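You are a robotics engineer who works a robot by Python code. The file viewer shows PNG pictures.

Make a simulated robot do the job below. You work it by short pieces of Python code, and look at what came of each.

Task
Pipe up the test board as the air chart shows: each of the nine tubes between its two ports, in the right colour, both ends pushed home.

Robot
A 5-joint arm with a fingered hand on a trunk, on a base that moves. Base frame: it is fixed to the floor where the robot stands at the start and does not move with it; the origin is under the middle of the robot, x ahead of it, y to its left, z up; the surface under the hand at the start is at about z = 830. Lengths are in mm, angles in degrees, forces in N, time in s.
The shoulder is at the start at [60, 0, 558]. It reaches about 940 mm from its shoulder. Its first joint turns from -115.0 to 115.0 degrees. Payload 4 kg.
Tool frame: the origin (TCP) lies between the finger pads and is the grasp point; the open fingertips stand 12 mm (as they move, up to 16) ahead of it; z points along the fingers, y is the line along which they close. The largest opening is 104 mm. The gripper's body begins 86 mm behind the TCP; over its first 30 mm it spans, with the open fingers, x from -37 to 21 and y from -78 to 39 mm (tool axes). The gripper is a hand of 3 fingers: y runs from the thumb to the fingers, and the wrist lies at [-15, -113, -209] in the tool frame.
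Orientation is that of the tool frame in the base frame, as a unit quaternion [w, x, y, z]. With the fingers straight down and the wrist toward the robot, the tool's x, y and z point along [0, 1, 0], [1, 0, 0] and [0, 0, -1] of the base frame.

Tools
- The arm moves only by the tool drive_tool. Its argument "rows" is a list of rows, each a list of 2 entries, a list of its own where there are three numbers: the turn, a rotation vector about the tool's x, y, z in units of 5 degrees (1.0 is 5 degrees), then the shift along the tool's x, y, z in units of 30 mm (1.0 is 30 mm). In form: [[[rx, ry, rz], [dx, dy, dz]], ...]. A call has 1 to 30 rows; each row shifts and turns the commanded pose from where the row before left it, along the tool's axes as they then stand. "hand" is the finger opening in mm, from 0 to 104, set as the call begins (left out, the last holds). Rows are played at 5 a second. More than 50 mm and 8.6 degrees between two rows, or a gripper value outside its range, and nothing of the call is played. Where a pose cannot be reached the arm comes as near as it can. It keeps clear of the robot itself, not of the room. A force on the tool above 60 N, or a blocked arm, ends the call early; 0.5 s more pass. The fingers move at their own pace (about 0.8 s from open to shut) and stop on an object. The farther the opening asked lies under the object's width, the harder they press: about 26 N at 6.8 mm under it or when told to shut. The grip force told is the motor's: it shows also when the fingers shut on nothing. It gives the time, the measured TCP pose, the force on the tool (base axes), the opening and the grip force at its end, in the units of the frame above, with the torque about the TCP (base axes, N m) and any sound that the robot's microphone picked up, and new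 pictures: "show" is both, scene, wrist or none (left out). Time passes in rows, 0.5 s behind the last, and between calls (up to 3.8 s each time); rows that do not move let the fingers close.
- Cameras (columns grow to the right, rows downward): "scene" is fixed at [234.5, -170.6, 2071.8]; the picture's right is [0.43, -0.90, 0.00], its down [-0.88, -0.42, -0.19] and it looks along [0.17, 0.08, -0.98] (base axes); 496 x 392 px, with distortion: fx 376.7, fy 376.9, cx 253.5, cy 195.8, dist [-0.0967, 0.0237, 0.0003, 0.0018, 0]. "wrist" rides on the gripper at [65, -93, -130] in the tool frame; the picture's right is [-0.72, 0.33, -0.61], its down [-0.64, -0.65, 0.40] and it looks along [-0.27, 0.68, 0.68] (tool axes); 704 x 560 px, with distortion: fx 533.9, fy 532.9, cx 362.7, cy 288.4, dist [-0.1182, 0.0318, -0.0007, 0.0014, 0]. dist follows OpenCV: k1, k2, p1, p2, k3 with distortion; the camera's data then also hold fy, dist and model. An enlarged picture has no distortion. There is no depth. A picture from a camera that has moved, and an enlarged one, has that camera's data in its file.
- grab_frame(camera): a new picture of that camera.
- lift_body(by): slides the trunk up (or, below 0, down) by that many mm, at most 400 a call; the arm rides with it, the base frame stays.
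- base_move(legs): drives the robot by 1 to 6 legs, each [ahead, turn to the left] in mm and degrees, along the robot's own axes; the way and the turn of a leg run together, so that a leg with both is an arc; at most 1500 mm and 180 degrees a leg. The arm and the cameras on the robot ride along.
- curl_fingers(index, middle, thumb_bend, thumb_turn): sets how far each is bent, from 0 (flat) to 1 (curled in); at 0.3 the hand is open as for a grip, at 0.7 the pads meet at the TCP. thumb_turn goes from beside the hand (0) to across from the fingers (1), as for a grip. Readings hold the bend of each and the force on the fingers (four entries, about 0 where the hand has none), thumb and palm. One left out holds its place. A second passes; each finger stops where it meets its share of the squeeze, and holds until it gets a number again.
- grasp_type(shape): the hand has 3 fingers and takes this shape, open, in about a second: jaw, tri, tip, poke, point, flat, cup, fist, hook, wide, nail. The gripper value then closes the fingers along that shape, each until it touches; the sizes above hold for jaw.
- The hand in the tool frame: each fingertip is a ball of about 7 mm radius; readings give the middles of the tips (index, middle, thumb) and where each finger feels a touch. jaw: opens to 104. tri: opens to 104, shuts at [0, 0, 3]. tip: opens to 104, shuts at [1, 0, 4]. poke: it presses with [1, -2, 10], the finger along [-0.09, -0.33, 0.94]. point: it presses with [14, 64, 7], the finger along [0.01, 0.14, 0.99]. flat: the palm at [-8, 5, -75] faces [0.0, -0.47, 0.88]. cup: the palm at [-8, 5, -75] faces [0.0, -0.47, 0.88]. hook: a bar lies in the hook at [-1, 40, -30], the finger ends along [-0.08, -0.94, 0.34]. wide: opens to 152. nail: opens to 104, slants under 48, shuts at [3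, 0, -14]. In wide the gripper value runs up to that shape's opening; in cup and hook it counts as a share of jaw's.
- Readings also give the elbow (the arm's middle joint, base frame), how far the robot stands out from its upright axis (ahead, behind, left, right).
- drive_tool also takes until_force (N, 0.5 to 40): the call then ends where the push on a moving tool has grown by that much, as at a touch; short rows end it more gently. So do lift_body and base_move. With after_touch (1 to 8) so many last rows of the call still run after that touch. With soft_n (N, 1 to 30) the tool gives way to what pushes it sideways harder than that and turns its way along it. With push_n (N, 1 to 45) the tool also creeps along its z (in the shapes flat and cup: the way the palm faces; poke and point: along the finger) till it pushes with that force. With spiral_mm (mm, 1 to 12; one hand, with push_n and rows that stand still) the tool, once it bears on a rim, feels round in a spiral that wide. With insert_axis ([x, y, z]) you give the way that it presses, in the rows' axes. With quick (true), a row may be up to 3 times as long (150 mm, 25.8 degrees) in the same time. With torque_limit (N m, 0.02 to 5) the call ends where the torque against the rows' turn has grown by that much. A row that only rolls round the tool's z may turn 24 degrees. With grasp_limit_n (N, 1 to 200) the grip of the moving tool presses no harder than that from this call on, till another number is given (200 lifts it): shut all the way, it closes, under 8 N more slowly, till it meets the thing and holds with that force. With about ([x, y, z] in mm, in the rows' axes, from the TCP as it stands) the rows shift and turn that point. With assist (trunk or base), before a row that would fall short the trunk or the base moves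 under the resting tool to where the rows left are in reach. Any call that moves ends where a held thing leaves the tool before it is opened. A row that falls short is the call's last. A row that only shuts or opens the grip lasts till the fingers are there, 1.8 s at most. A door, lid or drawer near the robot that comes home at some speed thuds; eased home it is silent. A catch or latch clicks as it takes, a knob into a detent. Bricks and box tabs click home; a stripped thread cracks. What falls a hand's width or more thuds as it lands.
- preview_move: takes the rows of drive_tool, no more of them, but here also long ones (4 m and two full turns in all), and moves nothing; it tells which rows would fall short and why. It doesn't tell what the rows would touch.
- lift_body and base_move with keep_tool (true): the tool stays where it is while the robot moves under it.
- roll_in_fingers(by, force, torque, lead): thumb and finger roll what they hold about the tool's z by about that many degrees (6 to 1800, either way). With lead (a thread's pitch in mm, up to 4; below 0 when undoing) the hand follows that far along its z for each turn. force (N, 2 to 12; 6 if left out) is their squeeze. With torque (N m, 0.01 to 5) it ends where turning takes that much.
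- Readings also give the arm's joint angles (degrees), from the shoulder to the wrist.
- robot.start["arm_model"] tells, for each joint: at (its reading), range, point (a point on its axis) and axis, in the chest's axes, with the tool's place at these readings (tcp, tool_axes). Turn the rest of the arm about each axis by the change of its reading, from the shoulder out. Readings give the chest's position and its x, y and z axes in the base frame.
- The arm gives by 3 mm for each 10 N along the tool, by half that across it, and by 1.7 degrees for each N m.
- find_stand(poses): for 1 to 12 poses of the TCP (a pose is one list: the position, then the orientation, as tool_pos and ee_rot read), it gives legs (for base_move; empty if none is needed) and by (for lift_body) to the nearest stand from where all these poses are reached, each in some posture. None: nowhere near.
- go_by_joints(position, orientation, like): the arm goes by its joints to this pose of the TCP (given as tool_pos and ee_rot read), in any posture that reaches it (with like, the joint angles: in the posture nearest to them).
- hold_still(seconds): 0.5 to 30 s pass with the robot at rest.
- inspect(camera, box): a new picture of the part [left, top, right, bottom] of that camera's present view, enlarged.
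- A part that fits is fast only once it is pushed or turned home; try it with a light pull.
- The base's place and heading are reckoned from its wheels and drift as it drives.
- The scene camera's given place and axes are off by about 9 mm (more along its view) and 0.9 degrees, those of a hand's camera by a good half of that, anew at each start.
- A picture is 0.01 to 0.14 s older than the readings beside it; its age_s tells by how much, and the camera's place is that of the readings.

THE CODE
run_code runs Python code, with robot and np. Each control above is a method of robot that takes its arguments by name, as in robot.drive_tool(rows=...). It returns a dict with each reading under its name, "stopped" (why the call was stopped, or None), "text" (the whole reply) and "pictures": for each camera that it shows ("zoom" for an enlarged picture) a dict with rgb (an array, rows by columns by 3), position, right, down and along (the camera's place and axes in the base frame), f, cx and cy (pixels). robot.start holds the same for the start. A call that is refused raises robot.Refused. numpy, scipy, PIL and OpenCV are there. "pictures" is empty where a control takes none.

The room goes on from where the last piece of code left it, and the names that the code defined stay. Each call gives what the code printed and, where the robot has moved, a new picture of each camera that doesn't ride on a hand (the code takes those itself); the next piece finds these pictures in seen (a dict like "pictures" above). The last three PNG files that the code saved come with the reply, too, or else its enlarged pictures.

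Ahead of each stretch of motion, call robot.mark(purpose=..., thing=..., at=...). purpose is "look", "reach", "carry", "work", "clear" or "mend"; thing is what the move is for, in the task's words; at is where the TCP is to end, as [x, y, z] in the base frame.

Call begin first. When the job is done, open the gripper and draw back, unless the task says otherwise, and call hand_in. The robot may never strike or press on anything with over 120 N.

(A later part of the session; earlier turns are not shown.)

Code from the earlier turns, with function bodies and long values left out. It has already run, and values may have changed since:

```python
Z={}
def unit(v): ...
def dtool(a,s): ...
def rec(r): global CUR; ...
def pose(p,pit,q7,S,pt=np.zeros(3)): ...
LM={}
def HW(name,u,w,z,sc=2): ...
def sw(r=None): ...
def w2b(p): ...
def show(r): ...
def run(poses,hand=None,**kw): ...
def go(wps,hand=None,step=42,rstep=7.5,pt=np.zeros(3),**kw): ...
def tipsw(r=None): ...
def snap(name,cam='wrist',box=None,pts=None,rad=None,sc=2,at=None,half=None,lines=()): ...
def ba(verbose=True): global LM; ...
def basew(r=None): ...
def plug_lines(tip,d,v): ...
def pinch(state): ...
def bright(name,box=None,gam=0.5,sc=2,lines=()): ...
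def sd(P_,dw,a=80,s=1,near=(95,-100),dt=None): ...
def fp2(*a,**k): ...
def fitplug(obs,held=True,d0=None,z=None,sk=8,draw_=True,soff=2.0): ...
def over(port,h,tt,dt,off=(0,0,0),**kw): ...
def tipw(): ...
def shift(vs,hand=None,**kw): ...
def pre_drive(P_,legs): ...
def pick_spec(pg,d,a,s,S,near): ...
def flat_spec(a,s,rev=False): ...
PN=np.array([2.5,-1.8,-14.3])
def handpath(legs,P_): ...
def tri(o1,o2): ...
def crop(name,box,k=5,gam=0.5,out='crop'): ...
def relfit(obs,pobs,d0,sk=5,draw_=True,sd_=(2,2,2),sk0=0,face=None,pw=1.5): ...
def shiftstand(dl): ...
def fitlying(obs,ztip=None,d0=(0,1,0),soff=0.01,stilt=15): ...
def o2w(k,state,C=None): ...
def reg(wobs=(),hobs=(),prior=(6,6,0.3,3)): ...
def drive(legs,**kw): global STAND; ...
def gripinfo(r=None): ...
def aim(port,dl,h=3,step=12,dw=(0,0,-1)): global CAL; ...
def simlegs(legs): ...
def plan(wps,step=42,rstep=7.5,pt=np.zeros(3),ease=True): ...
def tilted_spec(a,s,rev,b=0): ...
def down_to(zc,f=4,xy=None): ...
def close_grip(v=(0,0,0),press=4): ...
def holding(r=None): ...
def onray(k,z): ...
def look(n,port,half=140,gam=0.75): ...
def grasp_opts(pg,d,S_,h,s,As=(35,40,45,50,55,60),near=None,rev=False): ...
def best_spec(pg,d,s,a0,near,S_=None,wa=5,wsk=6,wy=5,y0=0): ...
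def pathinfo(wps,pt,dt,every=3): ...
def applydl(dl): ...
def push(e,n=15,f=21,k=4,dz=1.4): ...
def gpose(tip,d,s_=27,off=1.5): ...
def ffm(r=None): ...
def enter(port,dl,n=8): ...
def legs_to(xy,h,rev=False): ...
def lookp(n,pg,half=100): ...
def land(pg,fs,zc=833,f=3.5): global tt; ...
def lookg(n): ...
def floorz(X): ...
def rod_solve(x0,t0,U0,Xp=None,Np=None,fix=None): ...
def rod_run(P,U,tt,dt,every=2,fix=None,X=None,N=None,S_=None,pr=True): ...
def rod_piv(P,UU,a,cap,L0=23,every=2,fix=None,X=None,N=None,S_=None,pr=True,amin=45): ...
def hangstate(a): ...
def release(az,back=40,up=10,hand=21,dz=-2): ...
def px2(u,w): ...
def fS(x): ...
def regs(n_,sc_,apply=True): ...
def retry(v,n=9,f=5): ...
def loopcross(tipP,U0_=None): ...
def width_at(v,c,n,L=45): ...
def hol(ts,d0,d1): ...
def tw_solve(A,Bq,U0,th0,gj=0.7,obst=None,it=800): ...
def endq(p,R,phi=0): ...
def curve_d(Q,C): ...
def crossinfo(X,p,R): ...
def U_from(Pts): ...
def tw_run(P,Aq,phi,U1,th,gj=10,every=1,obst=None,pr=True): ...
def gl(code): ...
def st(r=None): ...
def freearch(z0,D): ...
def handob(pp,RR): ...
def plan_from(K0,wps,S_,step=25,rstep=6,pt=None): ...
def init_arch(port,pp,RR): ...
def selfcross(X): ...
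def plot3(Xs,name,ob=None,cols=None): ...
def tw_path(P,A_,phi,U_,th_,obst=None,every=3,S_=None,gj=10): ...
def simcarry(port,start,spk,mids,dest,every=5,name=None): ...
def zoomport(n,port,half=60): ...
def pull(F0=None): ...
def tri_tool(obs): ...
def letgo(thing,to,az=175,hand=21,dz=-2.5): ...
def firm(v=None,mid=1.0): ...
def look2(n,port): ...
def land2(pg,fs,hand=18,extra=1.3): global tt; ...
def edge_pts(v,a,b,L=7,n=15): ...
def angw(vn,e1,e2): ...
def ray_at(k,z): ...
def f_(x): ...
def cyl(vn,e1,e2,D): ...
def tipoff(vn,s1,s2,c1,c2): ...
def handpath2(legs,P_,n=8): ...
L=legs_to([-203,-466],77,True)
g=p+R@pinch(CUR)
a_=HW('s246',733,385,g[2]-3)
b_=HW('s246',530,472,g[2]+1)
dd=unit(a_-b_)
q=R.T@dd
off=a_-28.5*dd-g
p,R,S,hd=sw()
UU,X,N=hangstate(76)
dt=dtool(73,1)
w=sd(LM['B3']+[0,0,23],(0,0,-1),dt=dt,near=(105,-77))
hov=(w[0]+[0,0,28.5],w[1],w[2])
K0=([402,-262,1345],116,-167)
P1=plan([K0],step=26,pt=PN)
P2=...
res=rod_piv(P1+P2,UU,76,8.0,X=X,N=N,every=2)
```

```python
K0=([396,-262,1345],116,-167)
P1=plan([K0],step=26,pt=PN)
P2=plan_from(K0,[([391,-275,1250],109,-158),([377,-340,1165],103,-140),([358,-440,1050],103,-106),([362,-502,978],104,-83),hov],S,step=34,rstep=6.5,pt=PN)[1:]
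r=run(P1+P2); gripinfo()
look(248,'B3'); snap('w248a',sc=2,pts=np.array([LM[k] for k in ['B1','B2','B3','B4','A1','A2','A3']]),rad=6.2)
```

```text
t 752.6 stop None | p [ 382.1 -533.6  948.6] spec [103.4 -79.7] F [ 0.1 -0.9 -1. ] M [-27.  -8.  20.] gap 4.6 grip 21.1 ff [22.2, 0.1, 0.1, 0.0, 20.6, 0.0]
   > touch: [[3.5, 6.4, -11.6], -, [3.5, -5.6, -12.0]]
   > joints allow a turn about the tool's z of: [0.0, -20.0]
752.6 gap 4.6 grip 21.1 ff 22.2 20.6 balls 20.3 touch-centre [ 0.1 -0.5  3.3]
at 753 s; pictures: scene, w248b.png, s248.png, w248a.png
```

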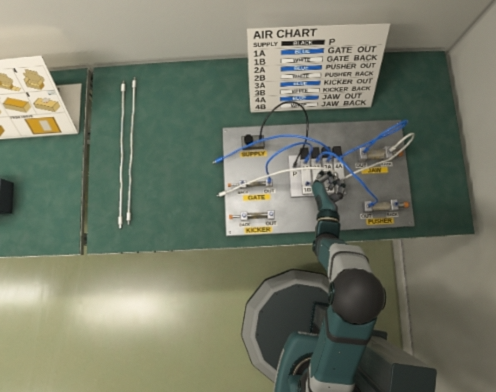

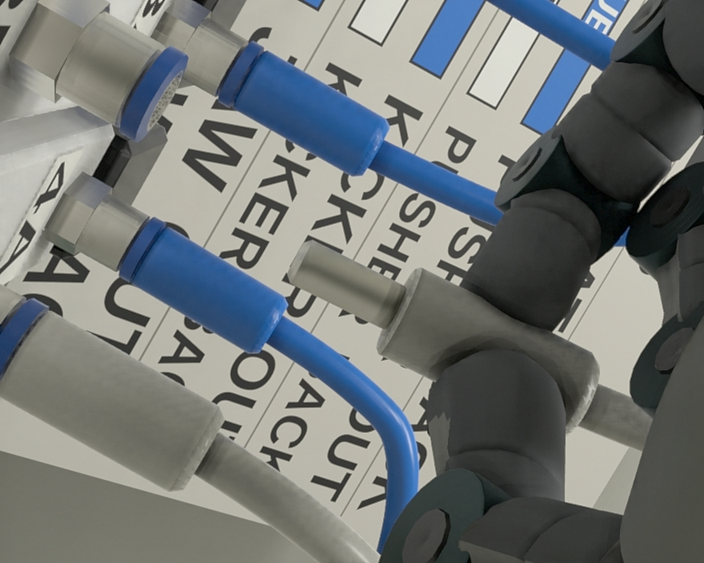

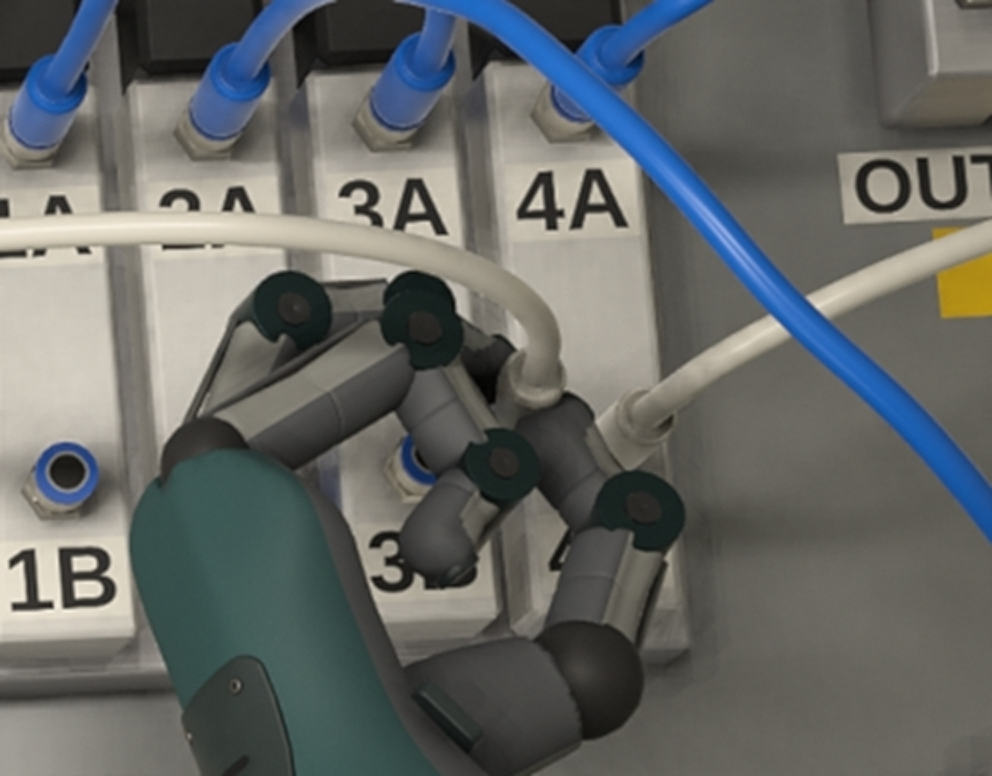

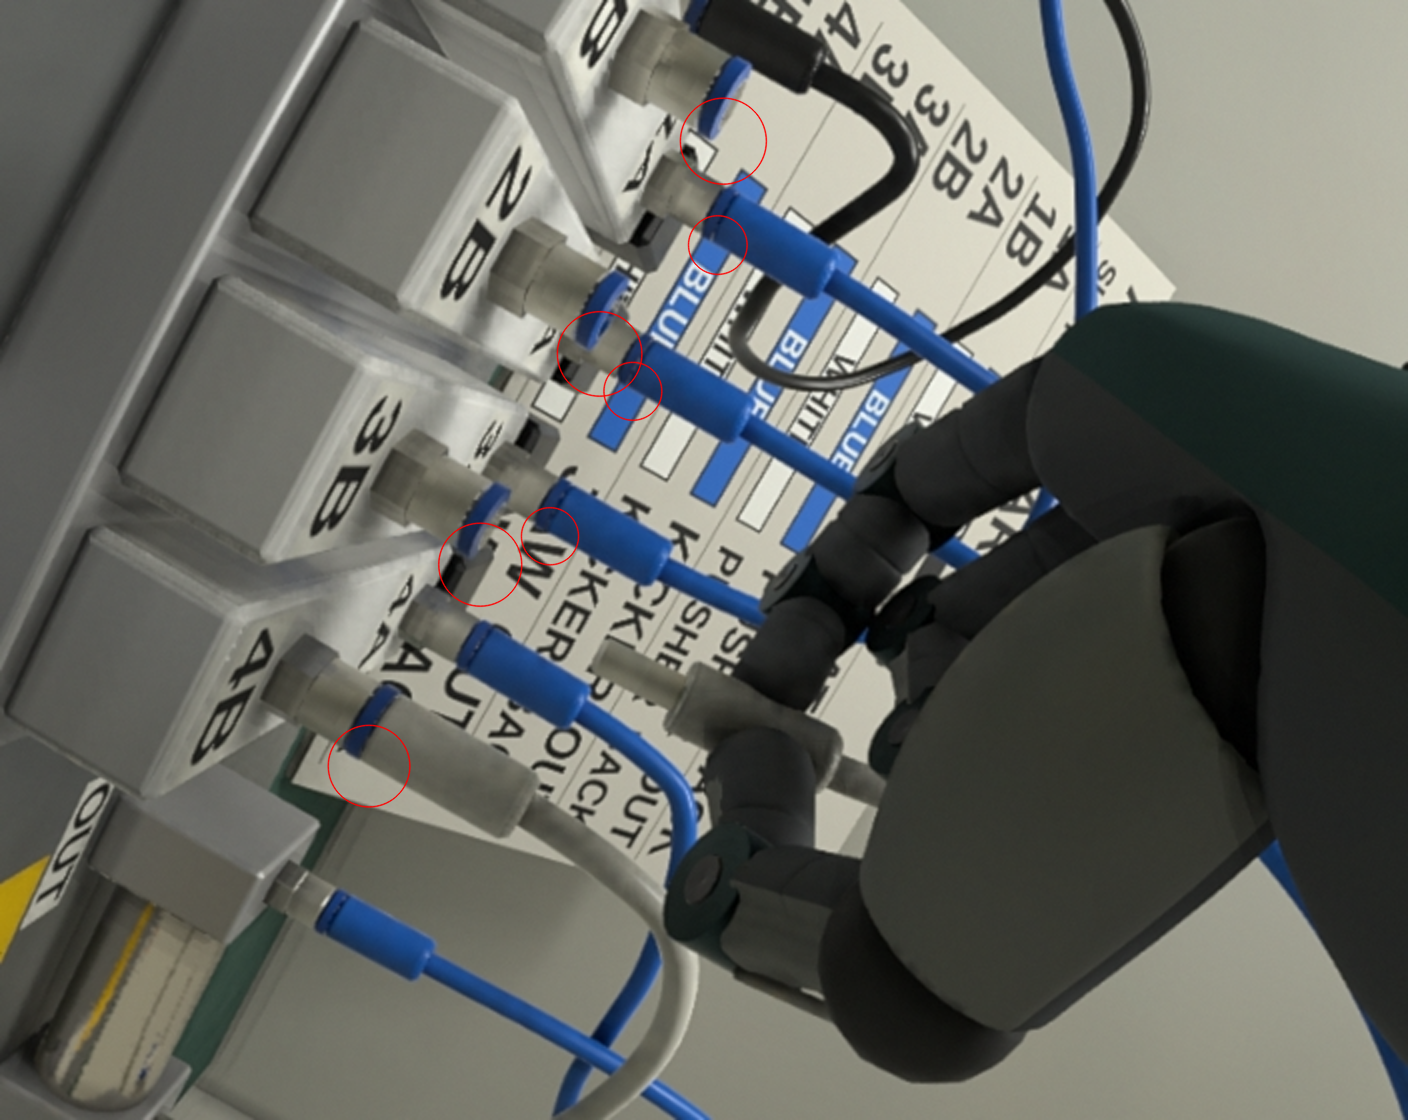

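```python
reg([('w248a',k,u,w,2) for k,u,w in [('B1',729,100),('B2',609,311),('B3',490,523),('B4',378,724),('A1',725,217),('A2',641,366),('A3',558,509),('A4',478,649)]],prior=(10,10,0.5,3))
p,R,S,hd=sw(); snap('w249',at=p+R@PN+R@dtool(72,1)*12,half=60,sc=None); bright('w249',sc=1,gam=0.7)
snap('s249','scene',at=[360,-200,860],half=35)
```

```text
reg: hand moved by [-1.1 -6.   1.9] stand [-11.4  -6.2   0.1   0.1] res [ 0.9  0.4  0.1  0.4 -0.  -0.   0.   0.3 -0.2 -0.  -0.4 -0.9 -0.4 -0.5 -0.3 -0.1]
at 753 s; pictures: w249b.png, s249.png
```

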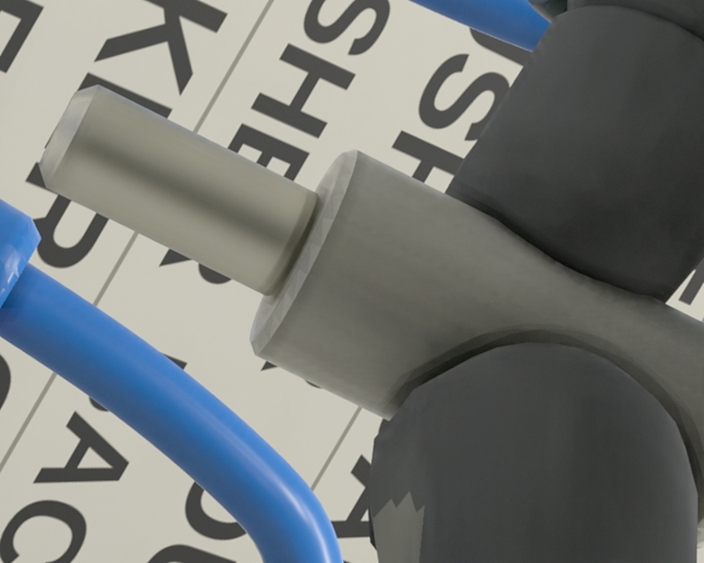

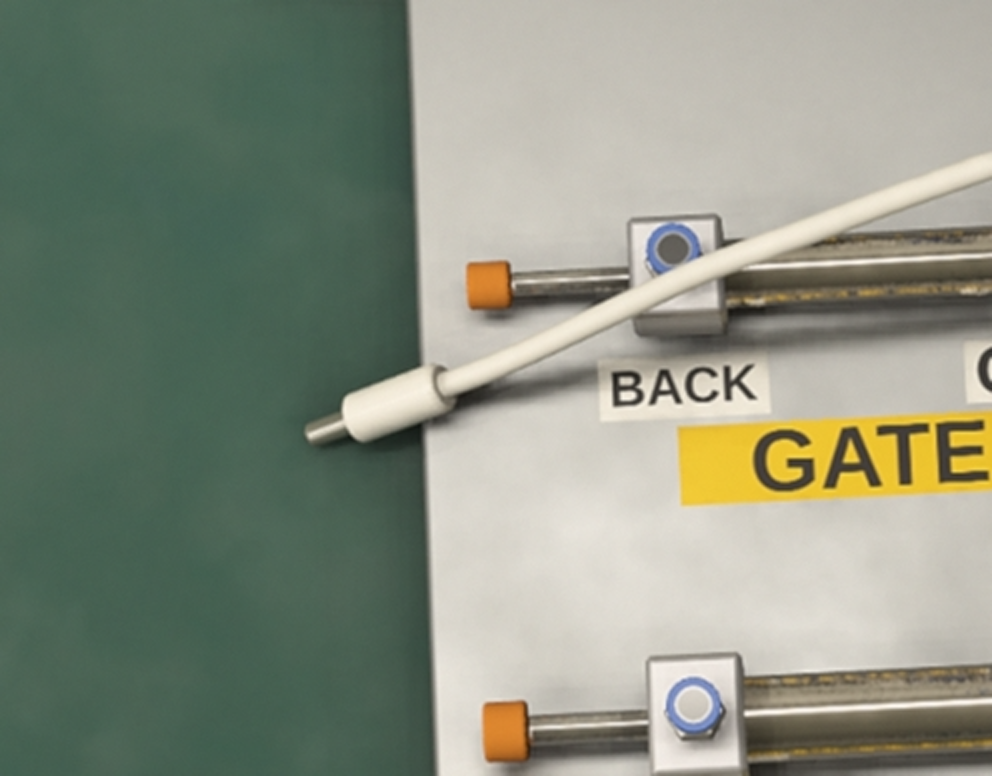

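```python
obs=[('w249',0,60,135,1),('w249',14,299,249,1),('w248',40,583,393,1),('s248',40,537,378,2)]
pobs=[('w248','B3',162,97,1)]
tt,dt,dl=relfit(obs,pobs,dtool(72,1),sd_=(1,1,1),face=(14,6,1.5))
```

```text
fit cost 4.4 tip-port [-0.8 -9.5 24.3] sd [1.  0.3 0.2] d [  -2.   -8. -100.] tilt 4.6 hand shift [-1.3  0.1  0.1] scale 0.995
  in tool: tip [30.  -2.3 -4.8] a 70.9 skew -3.9 pinch from tip 27.4 axis-pinch [ 0.6 -0.8 -1.9] face 5.3
at 753 s; pictures: w249f.png, w248f.png, s248f.png
```

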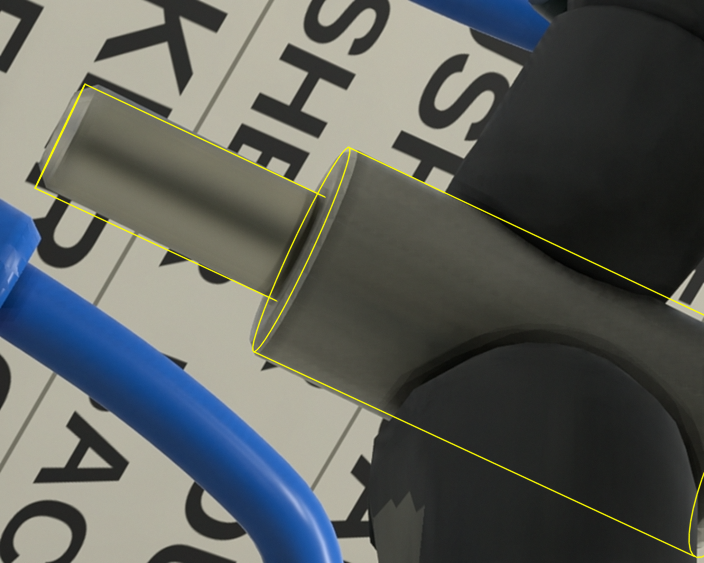

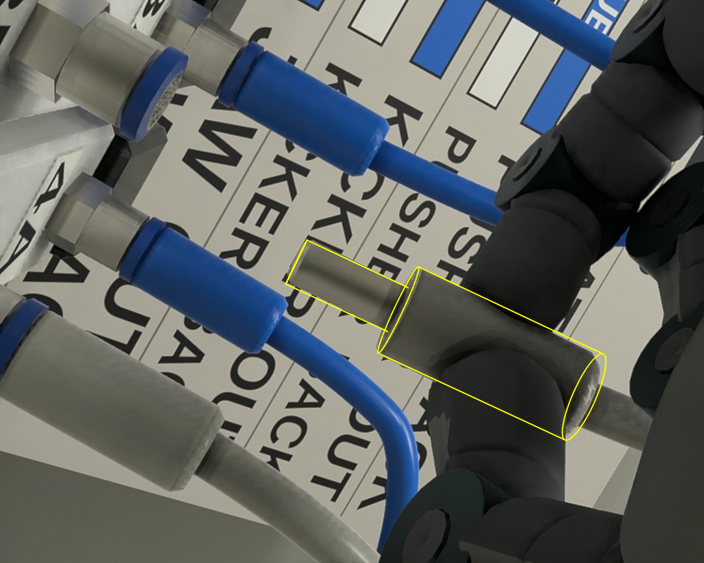

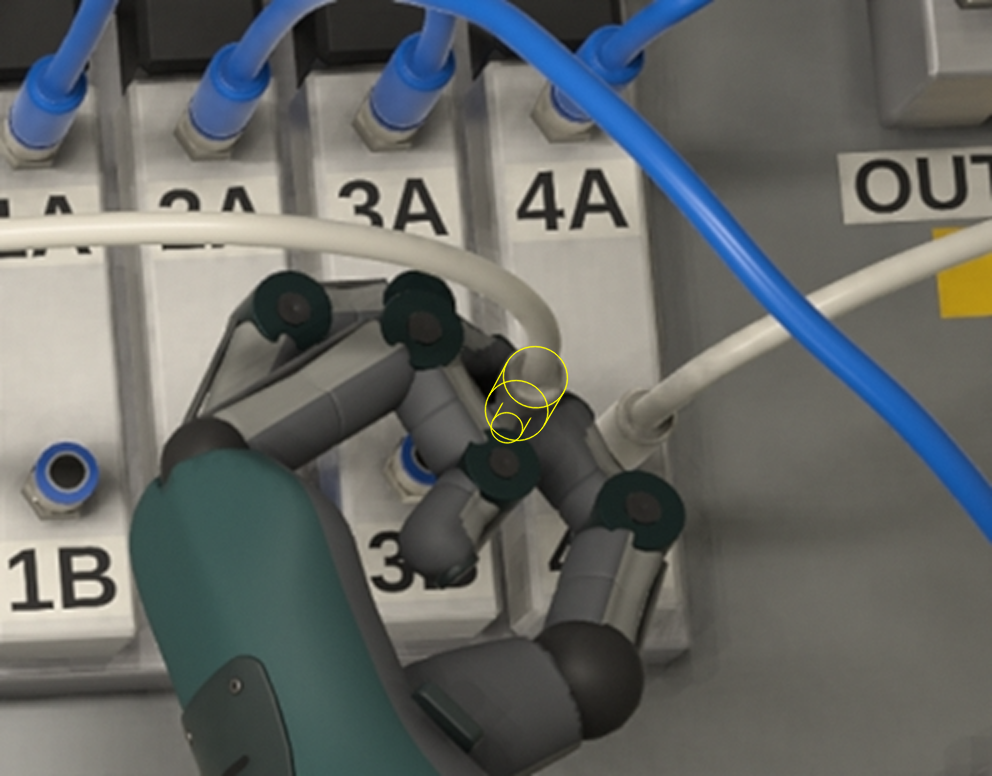

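```python
r=aim('B3',dl,3.5); look2(250,'B3'); zoomport(251,'B3')
```

```text
t 753.7 stop None | p [ 380.5 -529.7  929.1] spec [102.8 -75. ] F [ 0.3 -0.5 -0.3] M [-12.  41.   0.] gap 4.6 grip 21.3 ff [22.1, 0.0, 0.0, 0.0, 20.6, 0.0]
   > touch: [[3.4, 5.8, -11.6], -, [3.2, -4.8, -12.5]]
   > joints allow a turn about the tool's z of: [0.0, 0.0]
tip-port [0.8 2.5 3.3] port px [193.1 203.1]
at 754 s; pictures: scene, w250b.png, s250.png, w251b.png
```

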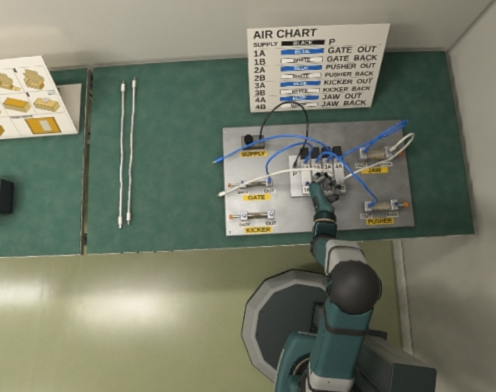

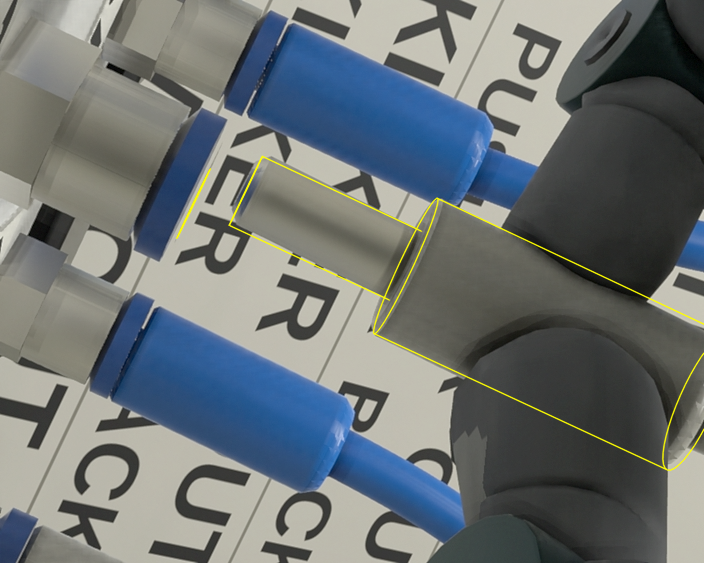

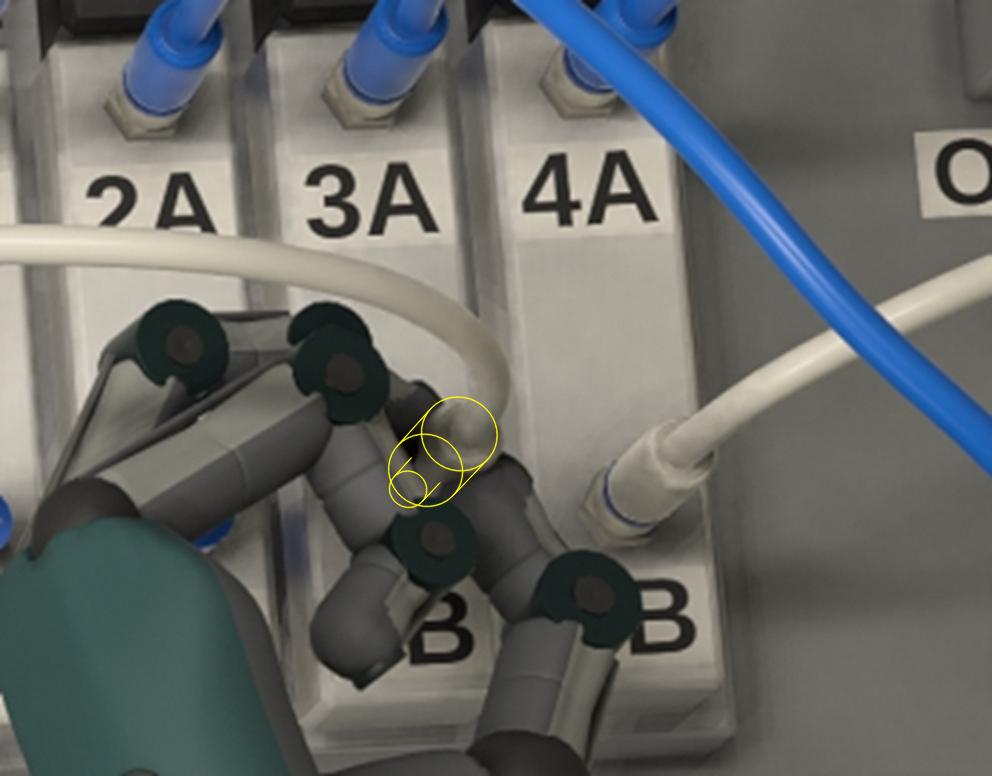

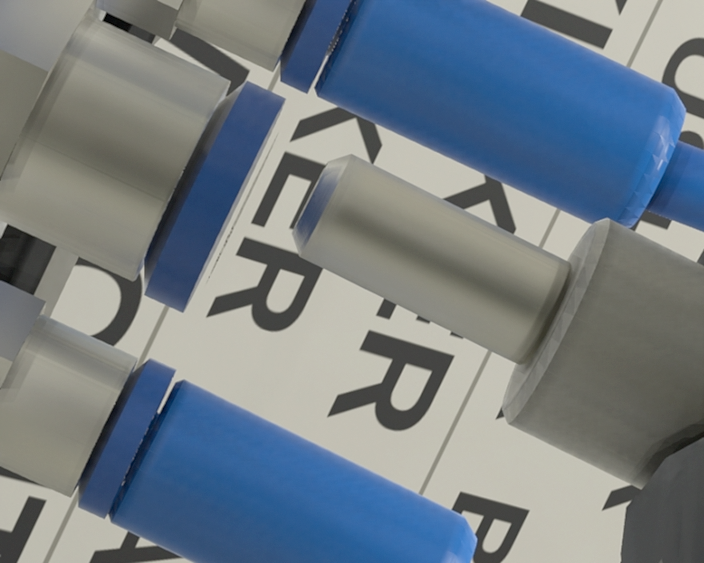

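```python
e=tipoff('w251',((357,158),(440,198)),((305,260),(385,299)),((250,83),(280,97)),((150,297),(180,310)))
e2=tipoff('w251',((400,179),(555,255)),((345,280),(505,357)),((250,83),(280,97)),((150,297),(180,310)))
obs=[('w251',0,312,200,1),('w251',14,553,317,1),('w250',40,693,398,1),('s250',40,465,428,2)]
pobs=[('w251','B3',234,204,1)]
tt_,dt_,dl=relfit(obs,pobs,dt,sd_=(1,1,1),face=(14,7,1.5),draw_=False)
```

```text
stem-collar [-0.6  2.1  8.1] depth -1.0 lateral(left) 1.9 (np.int64(14), np.int64(15)) (np.int64(15), np.int64(15))
stem-collar [-0.4  2.  12.8] depth -0.9 lateral(left) 1.8 (np.int64(13), np.int64(13)) (np.int64(15), np.int64(15))
fit cost 2.7 tip-port [0.3 1.8 3.6] sd [1.  0.2 0.1] d [  -3.    1. -100.] tilt 1.9 hand shift [-0.5 -0.9  0.5] scale 1.003
  in tool: tip [30.1 -2.1 -4.8] a 72.5 skew -4.9 pinch from tip 27.8 axis-pinch [ 0.3 -0.3 -1.1] face 7.1
at 754 s; pictures: none, as the robot has not moved
```

```python
tt,dt=tt_,dt_; dl=dl+np.array([-0.5,0.1,0])
r=enter('B3',dl); zoomport(252,'B3')
```

```text
[ 0.2 -1.9 -3.6]
t 756.1 stop stopped in row 9: the force on the tool changed by as much as was asked; the commanded pose now lies on the row's line, as far along as the tool got | p [ 377.8 -531.7  920.5] spec [102.7 -75.1] F [-0.7 -0.3 -1.5] M [-14. -26. -10.] gap 4.6 grip 21.5 ff [22.1, 0.0, 0.1, 0.1, 21.4, 0.1]
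   > touch: [[2.4, 5.6, -11.8], -, [3.7, -5.3, -12.3]]
   > joints allow a turn about the tool's z of: [0.0, 0.0]
   > stopped in row 9: the force on the tool changed by as much as was asked; the commanded pose now lies on the row's line, as far along as the tool got
756.1 gap 4.6 grip 21.5 ff 22.1 21.4 balls 19.7 touch-centre [0.  0.1 3.3]
tip [-1.8  0.7 -5.4] pinch [-0.2 -0.6 22.6]
at 756 s; pictures: scene, w252b.png
```

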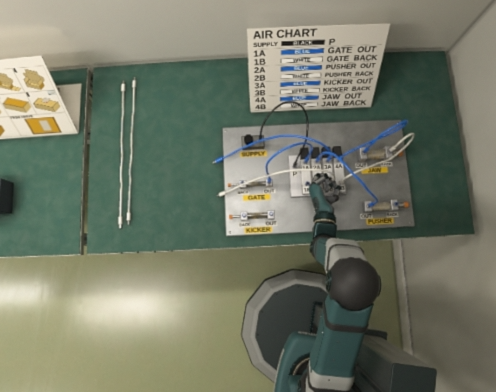

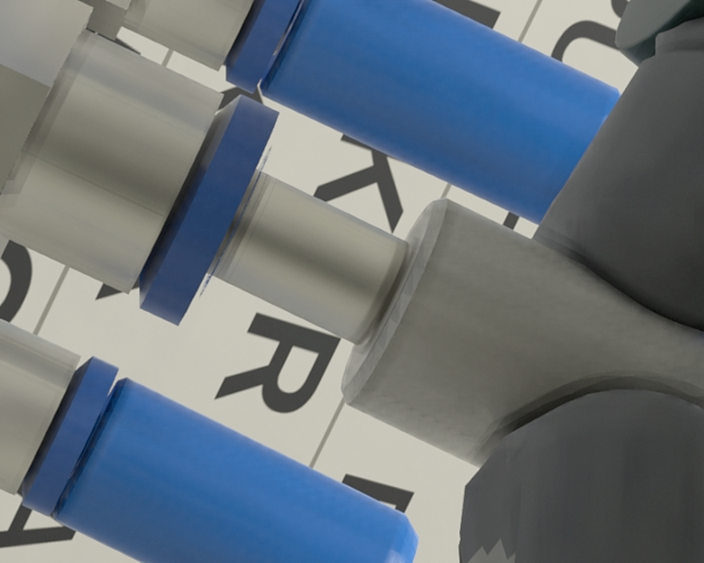

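```python
r=push([-0.4,0.0],n=13); print(tipw()-LM['B3']); zoomport(253,'B3')
```

```text
t 758.9 stop None | p [ 378.  -531.3  910.5] spec [102.3 -74.9] F [-0.6  2.6 14.5] M [143. 116. -20.] gap 4.8 grip 22.8 ff [24.7, 0.1, 0.0, 0.1, 22.1, 0.0]
   > touch: [[3.1, 5.8, -12.3], -, [3.7, -3.7, -11.9]]
   > joints allow a turn about the tool's z of: [0.0, 0.0]
   > heard: snap
758.9 gap 4.8 grip 22.8 ff 24.7 22.1 balls 19.0 touch-centre [1.1 0.4 3.2]
[ -1.5   1.1 -15.4]
at 759 s; pictures: scene, w253b.png
```

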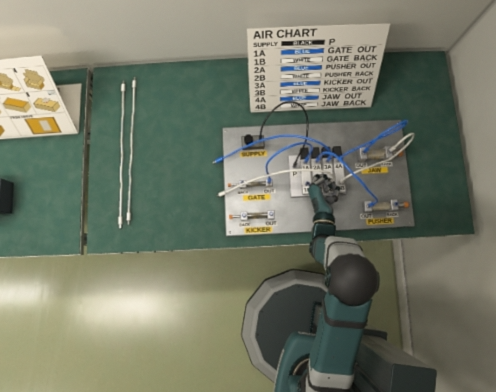

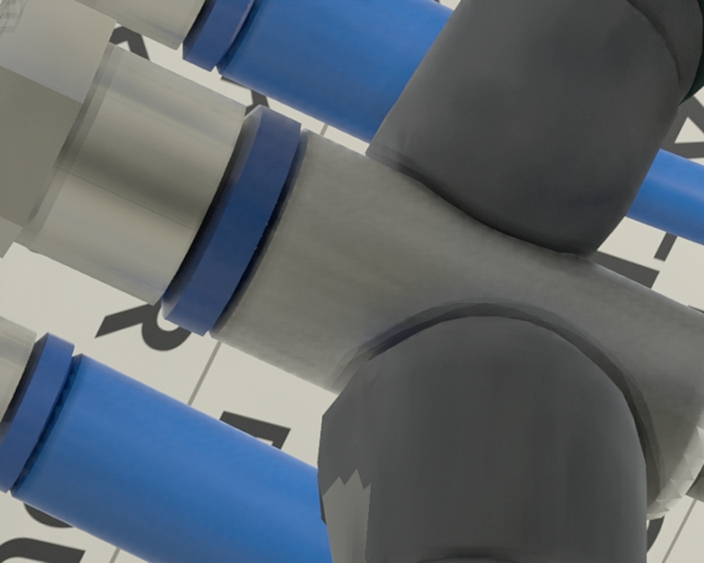

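```python
r=pull(); gripinfo(); zoomport(254,'B3'); snap('s254','scene',at=[360,-290,880],half=55)
```

```text
t 760.0 stop None | p [ 378.  -532.8  911.4] spec [102.7 -75.4] F [-1.  -1.5 -9.4] M [-162.  -26.   30.] gap 4.8 grip 23.0 ff [23.0, 0.0, 0.0, 0.1, 22.8, 0.1]
   > mean force: [0.01, -1.02, -8.44]
   > touch: [[4.2, 5.7, -12.0], -, [4.8, -5.1, -12.5]]
   > joints allow a turn about the tool's z of: [0.0, 0.0]
760.0 gap 4.8 grip 23.0 ff 23.0 22.8 balls 20.5 touch-centre [0.9 0.7 2.9]
at 760 s; pictures: scene, w254b.png, s254.png
```

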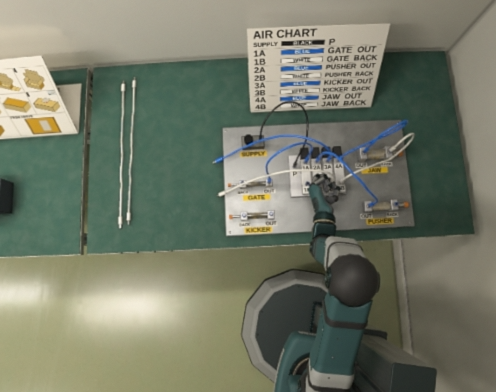

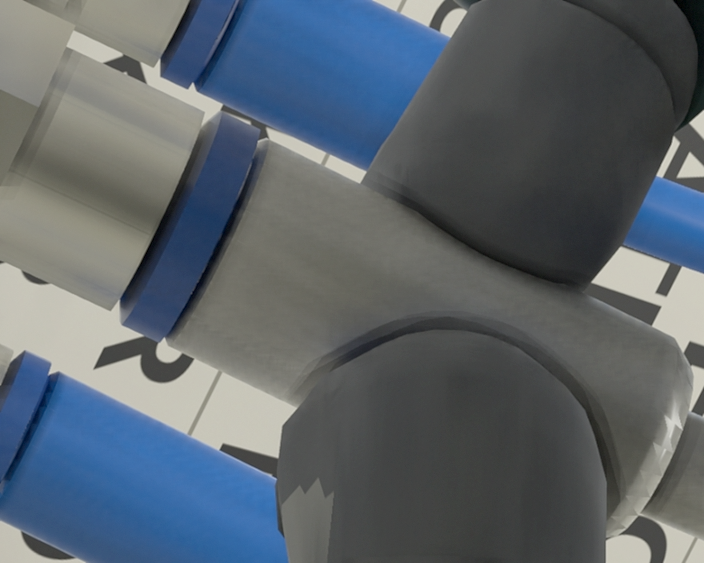

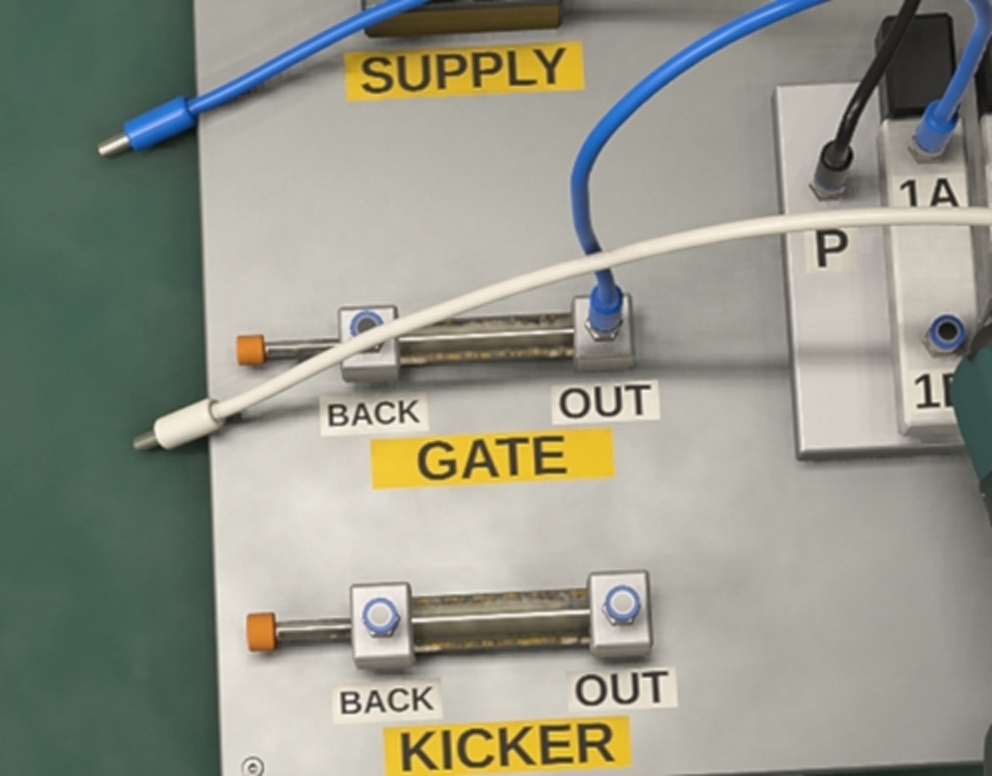

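```python
snap('s255','scene',at=[360,-175,850],half=20)
```

```text
at 760 s; pictures: s255.png
```

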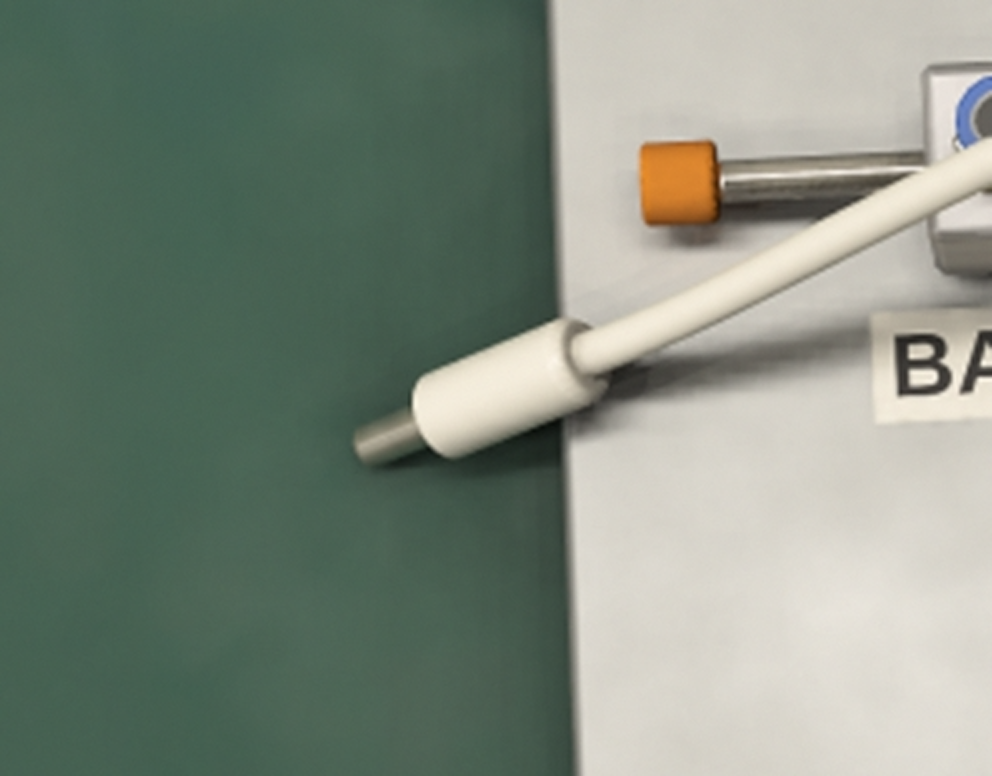

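```python
tip,d=fitlying([('s255',0,364,448,2),('s255',14,438,418,2),('s255',40,584,356,2)],ztip=831,d0=(-0.3,0.8,-0.55),stilt=60)
pg=tip-28.5*d; print(pg)
for a0 in (50,56,62):
    fs=best_spec(pg,d,1,a0,(145,25),wy=4,wa=2)
    pp,RR=pose(pg,*fs,sw()[2],PN); print('   z az %.0f el %.0f'%(np.degrees(np.arctan2(RR[1,2],RR[0,2])),np.degrees(np.arcsin(RR[2,2]))),'y az %.0f'%np.degrees(np.arctan2(RR[1,1],RR[0,1])))
    print(np.round(handob(pp,RR)[[0,1,2,3,6,7,8,9,10,11,12,21]]).tolist())
```

```text
cost 0.8 tip [ 355.3 -153.9  834. ] az 101.9 elev -35.4 centre [ 359.8 -175.5  849.6] woff [ 0.  0. -0.]
[ 360.1 -176.7  850.5]
spec [142.3   8. ] a, skew, y tilt [49.7  2.5  0.5] q [ 56.7  46.8 104.9  -9.4   8. ] cam [ 257.7 -149.3  973. ] wrist [ 259.9 -239.5 1042.3]
   z az 100 el -85 y az 15
[[370.0, -172.0, 850.0, 7.0], [380.0, -170.0, 861.0, 8.0], [389.0, -167.0, 872.0, 9.0], [394.0, -166.0, 887.0, 9.0], [377.0, -186.0, 865.0, 8.0], [364.0, -192.0, 890.0, 8.0], [390.0, -186.0, 885.0, 9.0], [351.0, -179.0, 851.0, 7.0], [342.0, -182.0, 859.0, 8.0], [331.0, -187.0, 868.0, 9.0], [322.0, -193.0, 884.0, 10.0], [257.0, -150.0, 970.0, 14.0]]
spec [141.3  -1.5] a, skew, y tilt [54.8  8.3  1.7] q [ 56.2  46.7 105.  -10.5  -1.5] cam [ 247.7 -153.6  964.9] wrist [ 257.9 -236.4 1042.3]
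   z az -6 el -88 y az 23
[[369.0, -171.0, 851.0, 7.0], [378.0, -166.0, 861.0, 8.0], [386.0, -161.0, 872.0, 9.0], [390.0, -158.0, 887.0, 9.0], [377.0, -183.0, 867.0, 8.0], [363.0, -188.0, 891.0, 8.0], [389.0, -178.0, 887.0, 9.0], [351.0, -180.0, 851.0, 7.0], [342.0, -184.0, 859.0, 8.0], [332.0, -189.0, 867.0, 9.0], [323.0, -195.0, 883.0, 10.0], [248.0, -155.0, 962.0, 14.0]]
spec [138.9 -11.8] a, skew, y tilt [59.8 14.2  3.5] q [ 55.7  46.7 106.2 -14.  -11.8] cam [ 235.9 -161.1  953.4] wrist [ 250.8 -234.7 1038.8]
   z az -34 el -82 y az 32
[[368.0, -170.0, 851.0, 7.0], [375.0, -163.0, 861.0, 8.0], [382.0, -156.0, 872.0, 9.0], [384.0, -151.0, 887.0, 9.0], [376.0, -179.0, 869.0, 8.0], [361.0, -184.0, 892.0, 8.0], [385.0, -171.0, 889.0, 9.0], [352.0, -181.0, 851.0, 7.0], [343.0, -186.0, 858.0, 8.0], [333.0, -192.0, 866.0, 9.0], [323.0, -197.0, 882.0, 10.0], [236.0, -163.0, 951.0, 14.0]]
at 760 s; pictures: none, as the robot has not moved
```

```python
fs=(141.5,0.0)
r=letgo('white tube at 3B',np.array([305,-480,960.]))
robot.mark(purpose='reach',thing='free plug of the white 3B tube',at=w2b(pg))
r=go([([298,-455,972],112,-68),([295,-325,980],128,-35),([338,-215,922],140,-5),(pg+[0,0,30],*fs)],pt=PN,hand=17.5)
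lookp(256,pg)
```

```text
t 761.7 stop None | p [ 344.6 -516.5  945. ] spec [102.8 -74.9] F [-1.2  0.9  0.6] M [  0.   0. -10.] gap 20.0 grip 0.0 ff [0.0, 0.1, 0.1, 0.0, 0.1, 0.1]
   > joints allow a turn about the tool's z of: [0.0, 0.0]
t 765.4 stop None | p [ 361.1 -179.2  867.4] spec [141.5  -0.2] F [-0.  -0.2 -0.8] M [ -7.  49. -10.] gap 17.7 grip 0.1 ff [0.0, 0.0, 0.1, 0.0, 0.1, 0.1]
   > joints allow a turn about the tool's z of: [0.0, 0.0]
at 765 s; pictures: scene, w256b.png, s256.png
```

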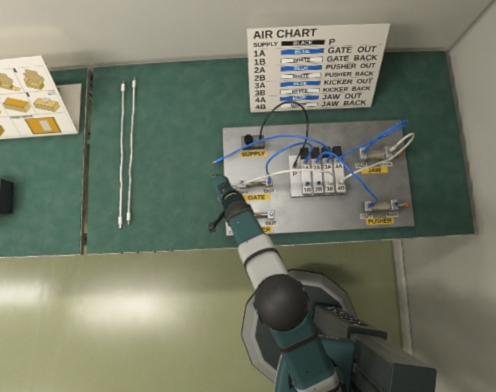

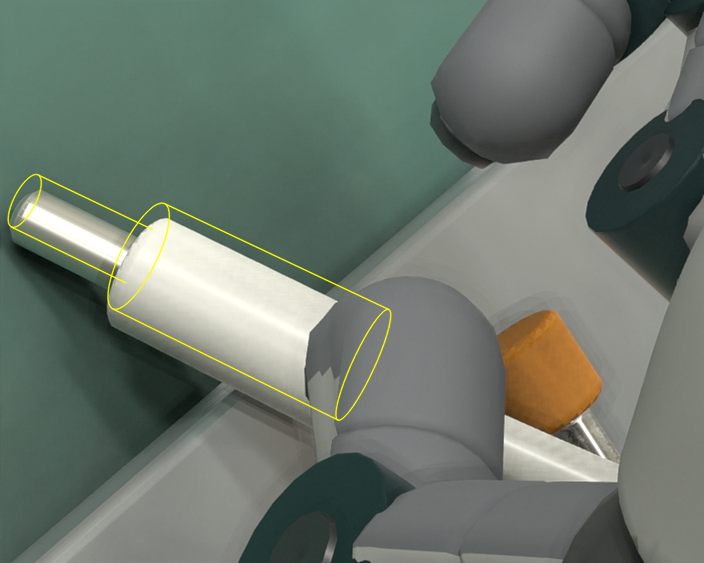

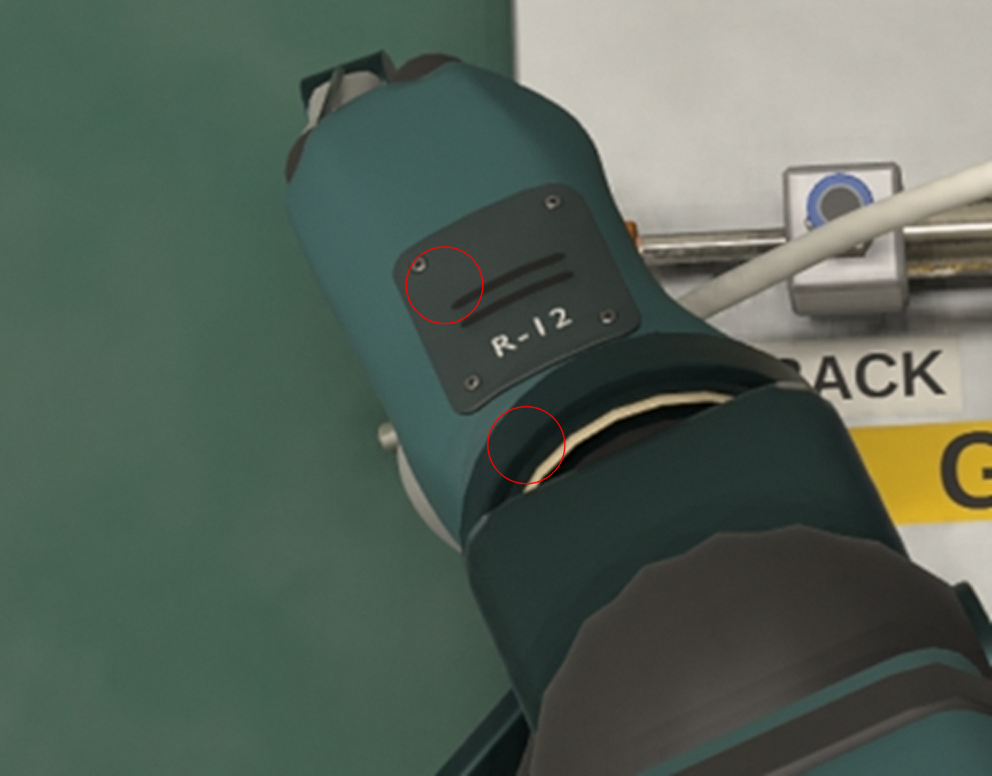

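```python
x=regs('s256',{0:(419,264),1:(552,202),2:(472,382),3:(608,316)},apply=False)
reg([('w256',tip,24,216,1),('w256',tip-13.9*d,136,272,1)],prior=(6,6,0.01,1))
x=regs('s256',{0:(419,264),1:(552,202),2:(472,382),3:(608,316)},apply=False)
print(tipsw()[[0,2]],pg)
```

```text
screws: hand shift [-1.2  2.5] res [-0.9  1.6 -0.9 -0.5  0.6  0.   1.2 -1.1]
reg: hand moved by [1.2 1.3 0. ] stand [-12.5  -5.6   0.1   0.7] res [-0.1  0.   0.2 -0.1]
screws: hand shift [-2.4  1.2] res [-0.9  1.6 -0.9 -0.5  0.6  0.   1.2 -1.1]
[[ 376.  -168.8  881. ]
 [ 345.5 -182.6  881.2]] [ 360.1 -176.7  850.5]
at 765 s; pictures: none, as the robot has not moved
```

```python
applydl([-1.0,0.5,0]); tt=PN.copy(); g=tipw(); v=pg-g
r=go([(g+v*[1,1,0.45],*fs),(pg+[0,0,8],*fs)],pt=PN,step=10)
r=down_to(pg[2]-0.5,f=3,xy=pg); lookp(257,pg,half=90); print(tipw(),tipsw()[[0,2]])
```

```text
t 766.7 stop None | p [ 362.1 -179.   842.9] spec [141.6  -0.3] F [ 0.1  0.  -0.1] M [ 14.   4. -10.] gap 17.7 grip 0.1 ff [0.0, 0.0, 0.0, 0.0, 0.0, 0.0]
   > joints allow a turn about the tool's z of: [0.0, 0.0]
t 767.6 stop None | p [ 364.6 -176.2  835.4] spec [141.6  -0.2] F [-0.1  1.4 -0.2] M [ 13. -18. -30.] gap 17.7 grip 0.0 ff [0.0, 0.0, 0.0, 0.0, 0.0, 0.1]
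   > joints allow a turn about the tool's z of: [0.0, 0.0]
[ 361.6 -174.6  849.6] [[ 378.3 -167.   848.9]
 [ 347.9 -180.8  849.1]]
at 768 s; pictures: scene, w257b.png, s257.png
```

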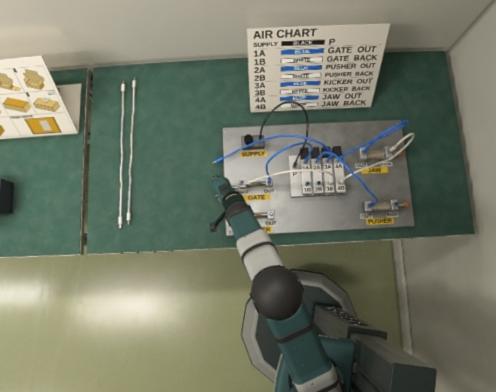

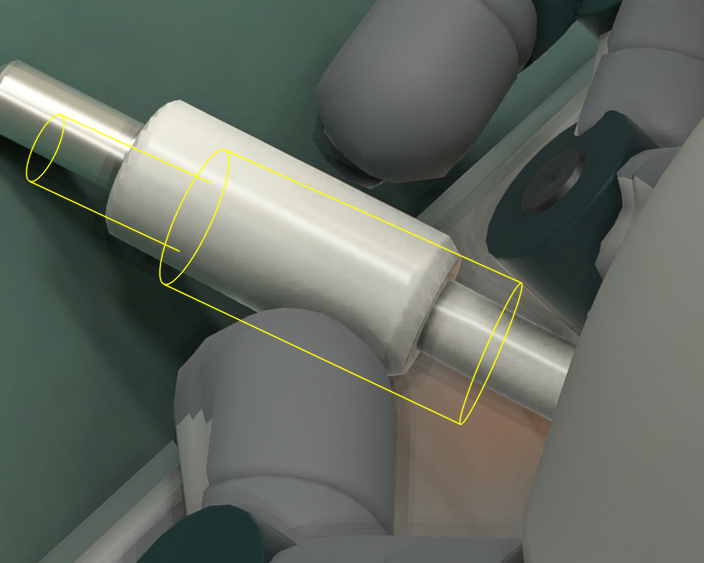

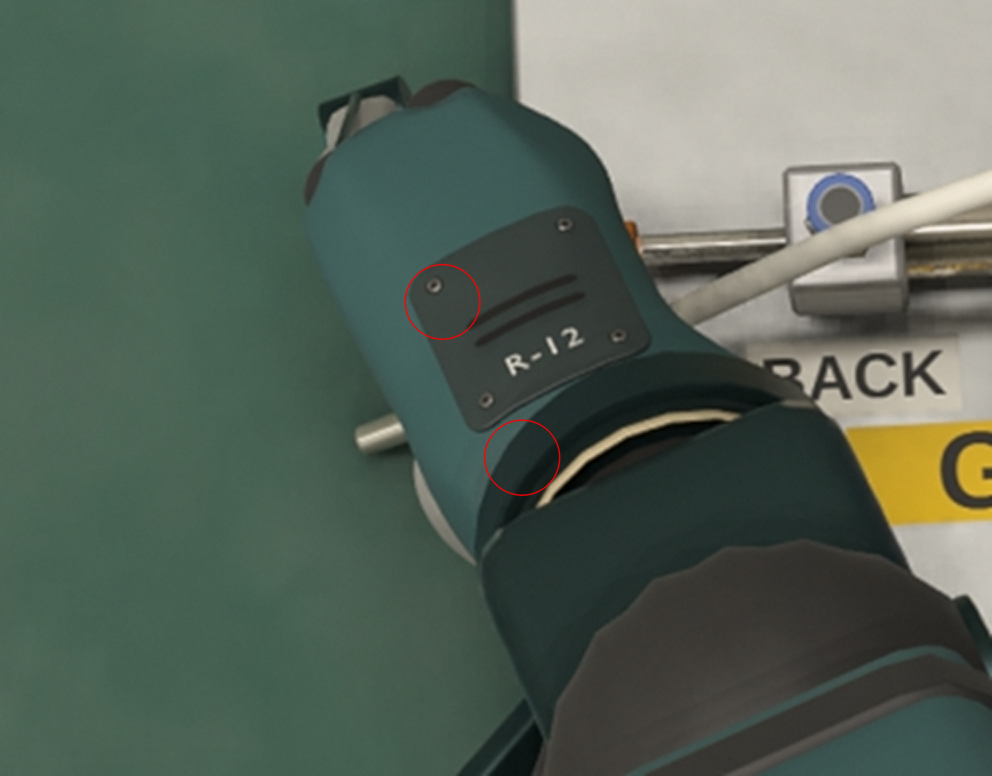

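```python
snap('w258',at=tipw()+8*d,half=110,sc=None); 
tip2,d2=fitlying([('s257',0,362,440,2),('w257',14,143,167,1),('w257',40,426,306,1)],ztip=831,d0=d,stilt=60,soff=1.5)
bright('w258',sc=1,gam=0.8,lines=plug_lines(tip2,d2,Z['w258']))
p,R,S,hd=sw(); print('in tool',R.T@(tip2-p),R.T@d2,'pinch goal in tool',R.T@(tip2-28.5*d2-p),PN,CUR['fingertips'])
```

```text
cost 0.5 tip [ 355.4 -149.6  834. ] az 93.7 elev -39.8 centre [ 356.8 -170.3  851.2] woff [-0.6  0.8 -0.4]
in tool [28.1  1.5  1.3] [0.7 0.2 0.6] pinch goal in tool [  7.2  -5.  -17. ] [  2.5  -1.8 -14.3] [[3.3, 16.5, -13.1], [-9.4, -3.7, -47.4], [2.0, -16.9, -14.2]]
at 768 s; pictures: w258b.png
```

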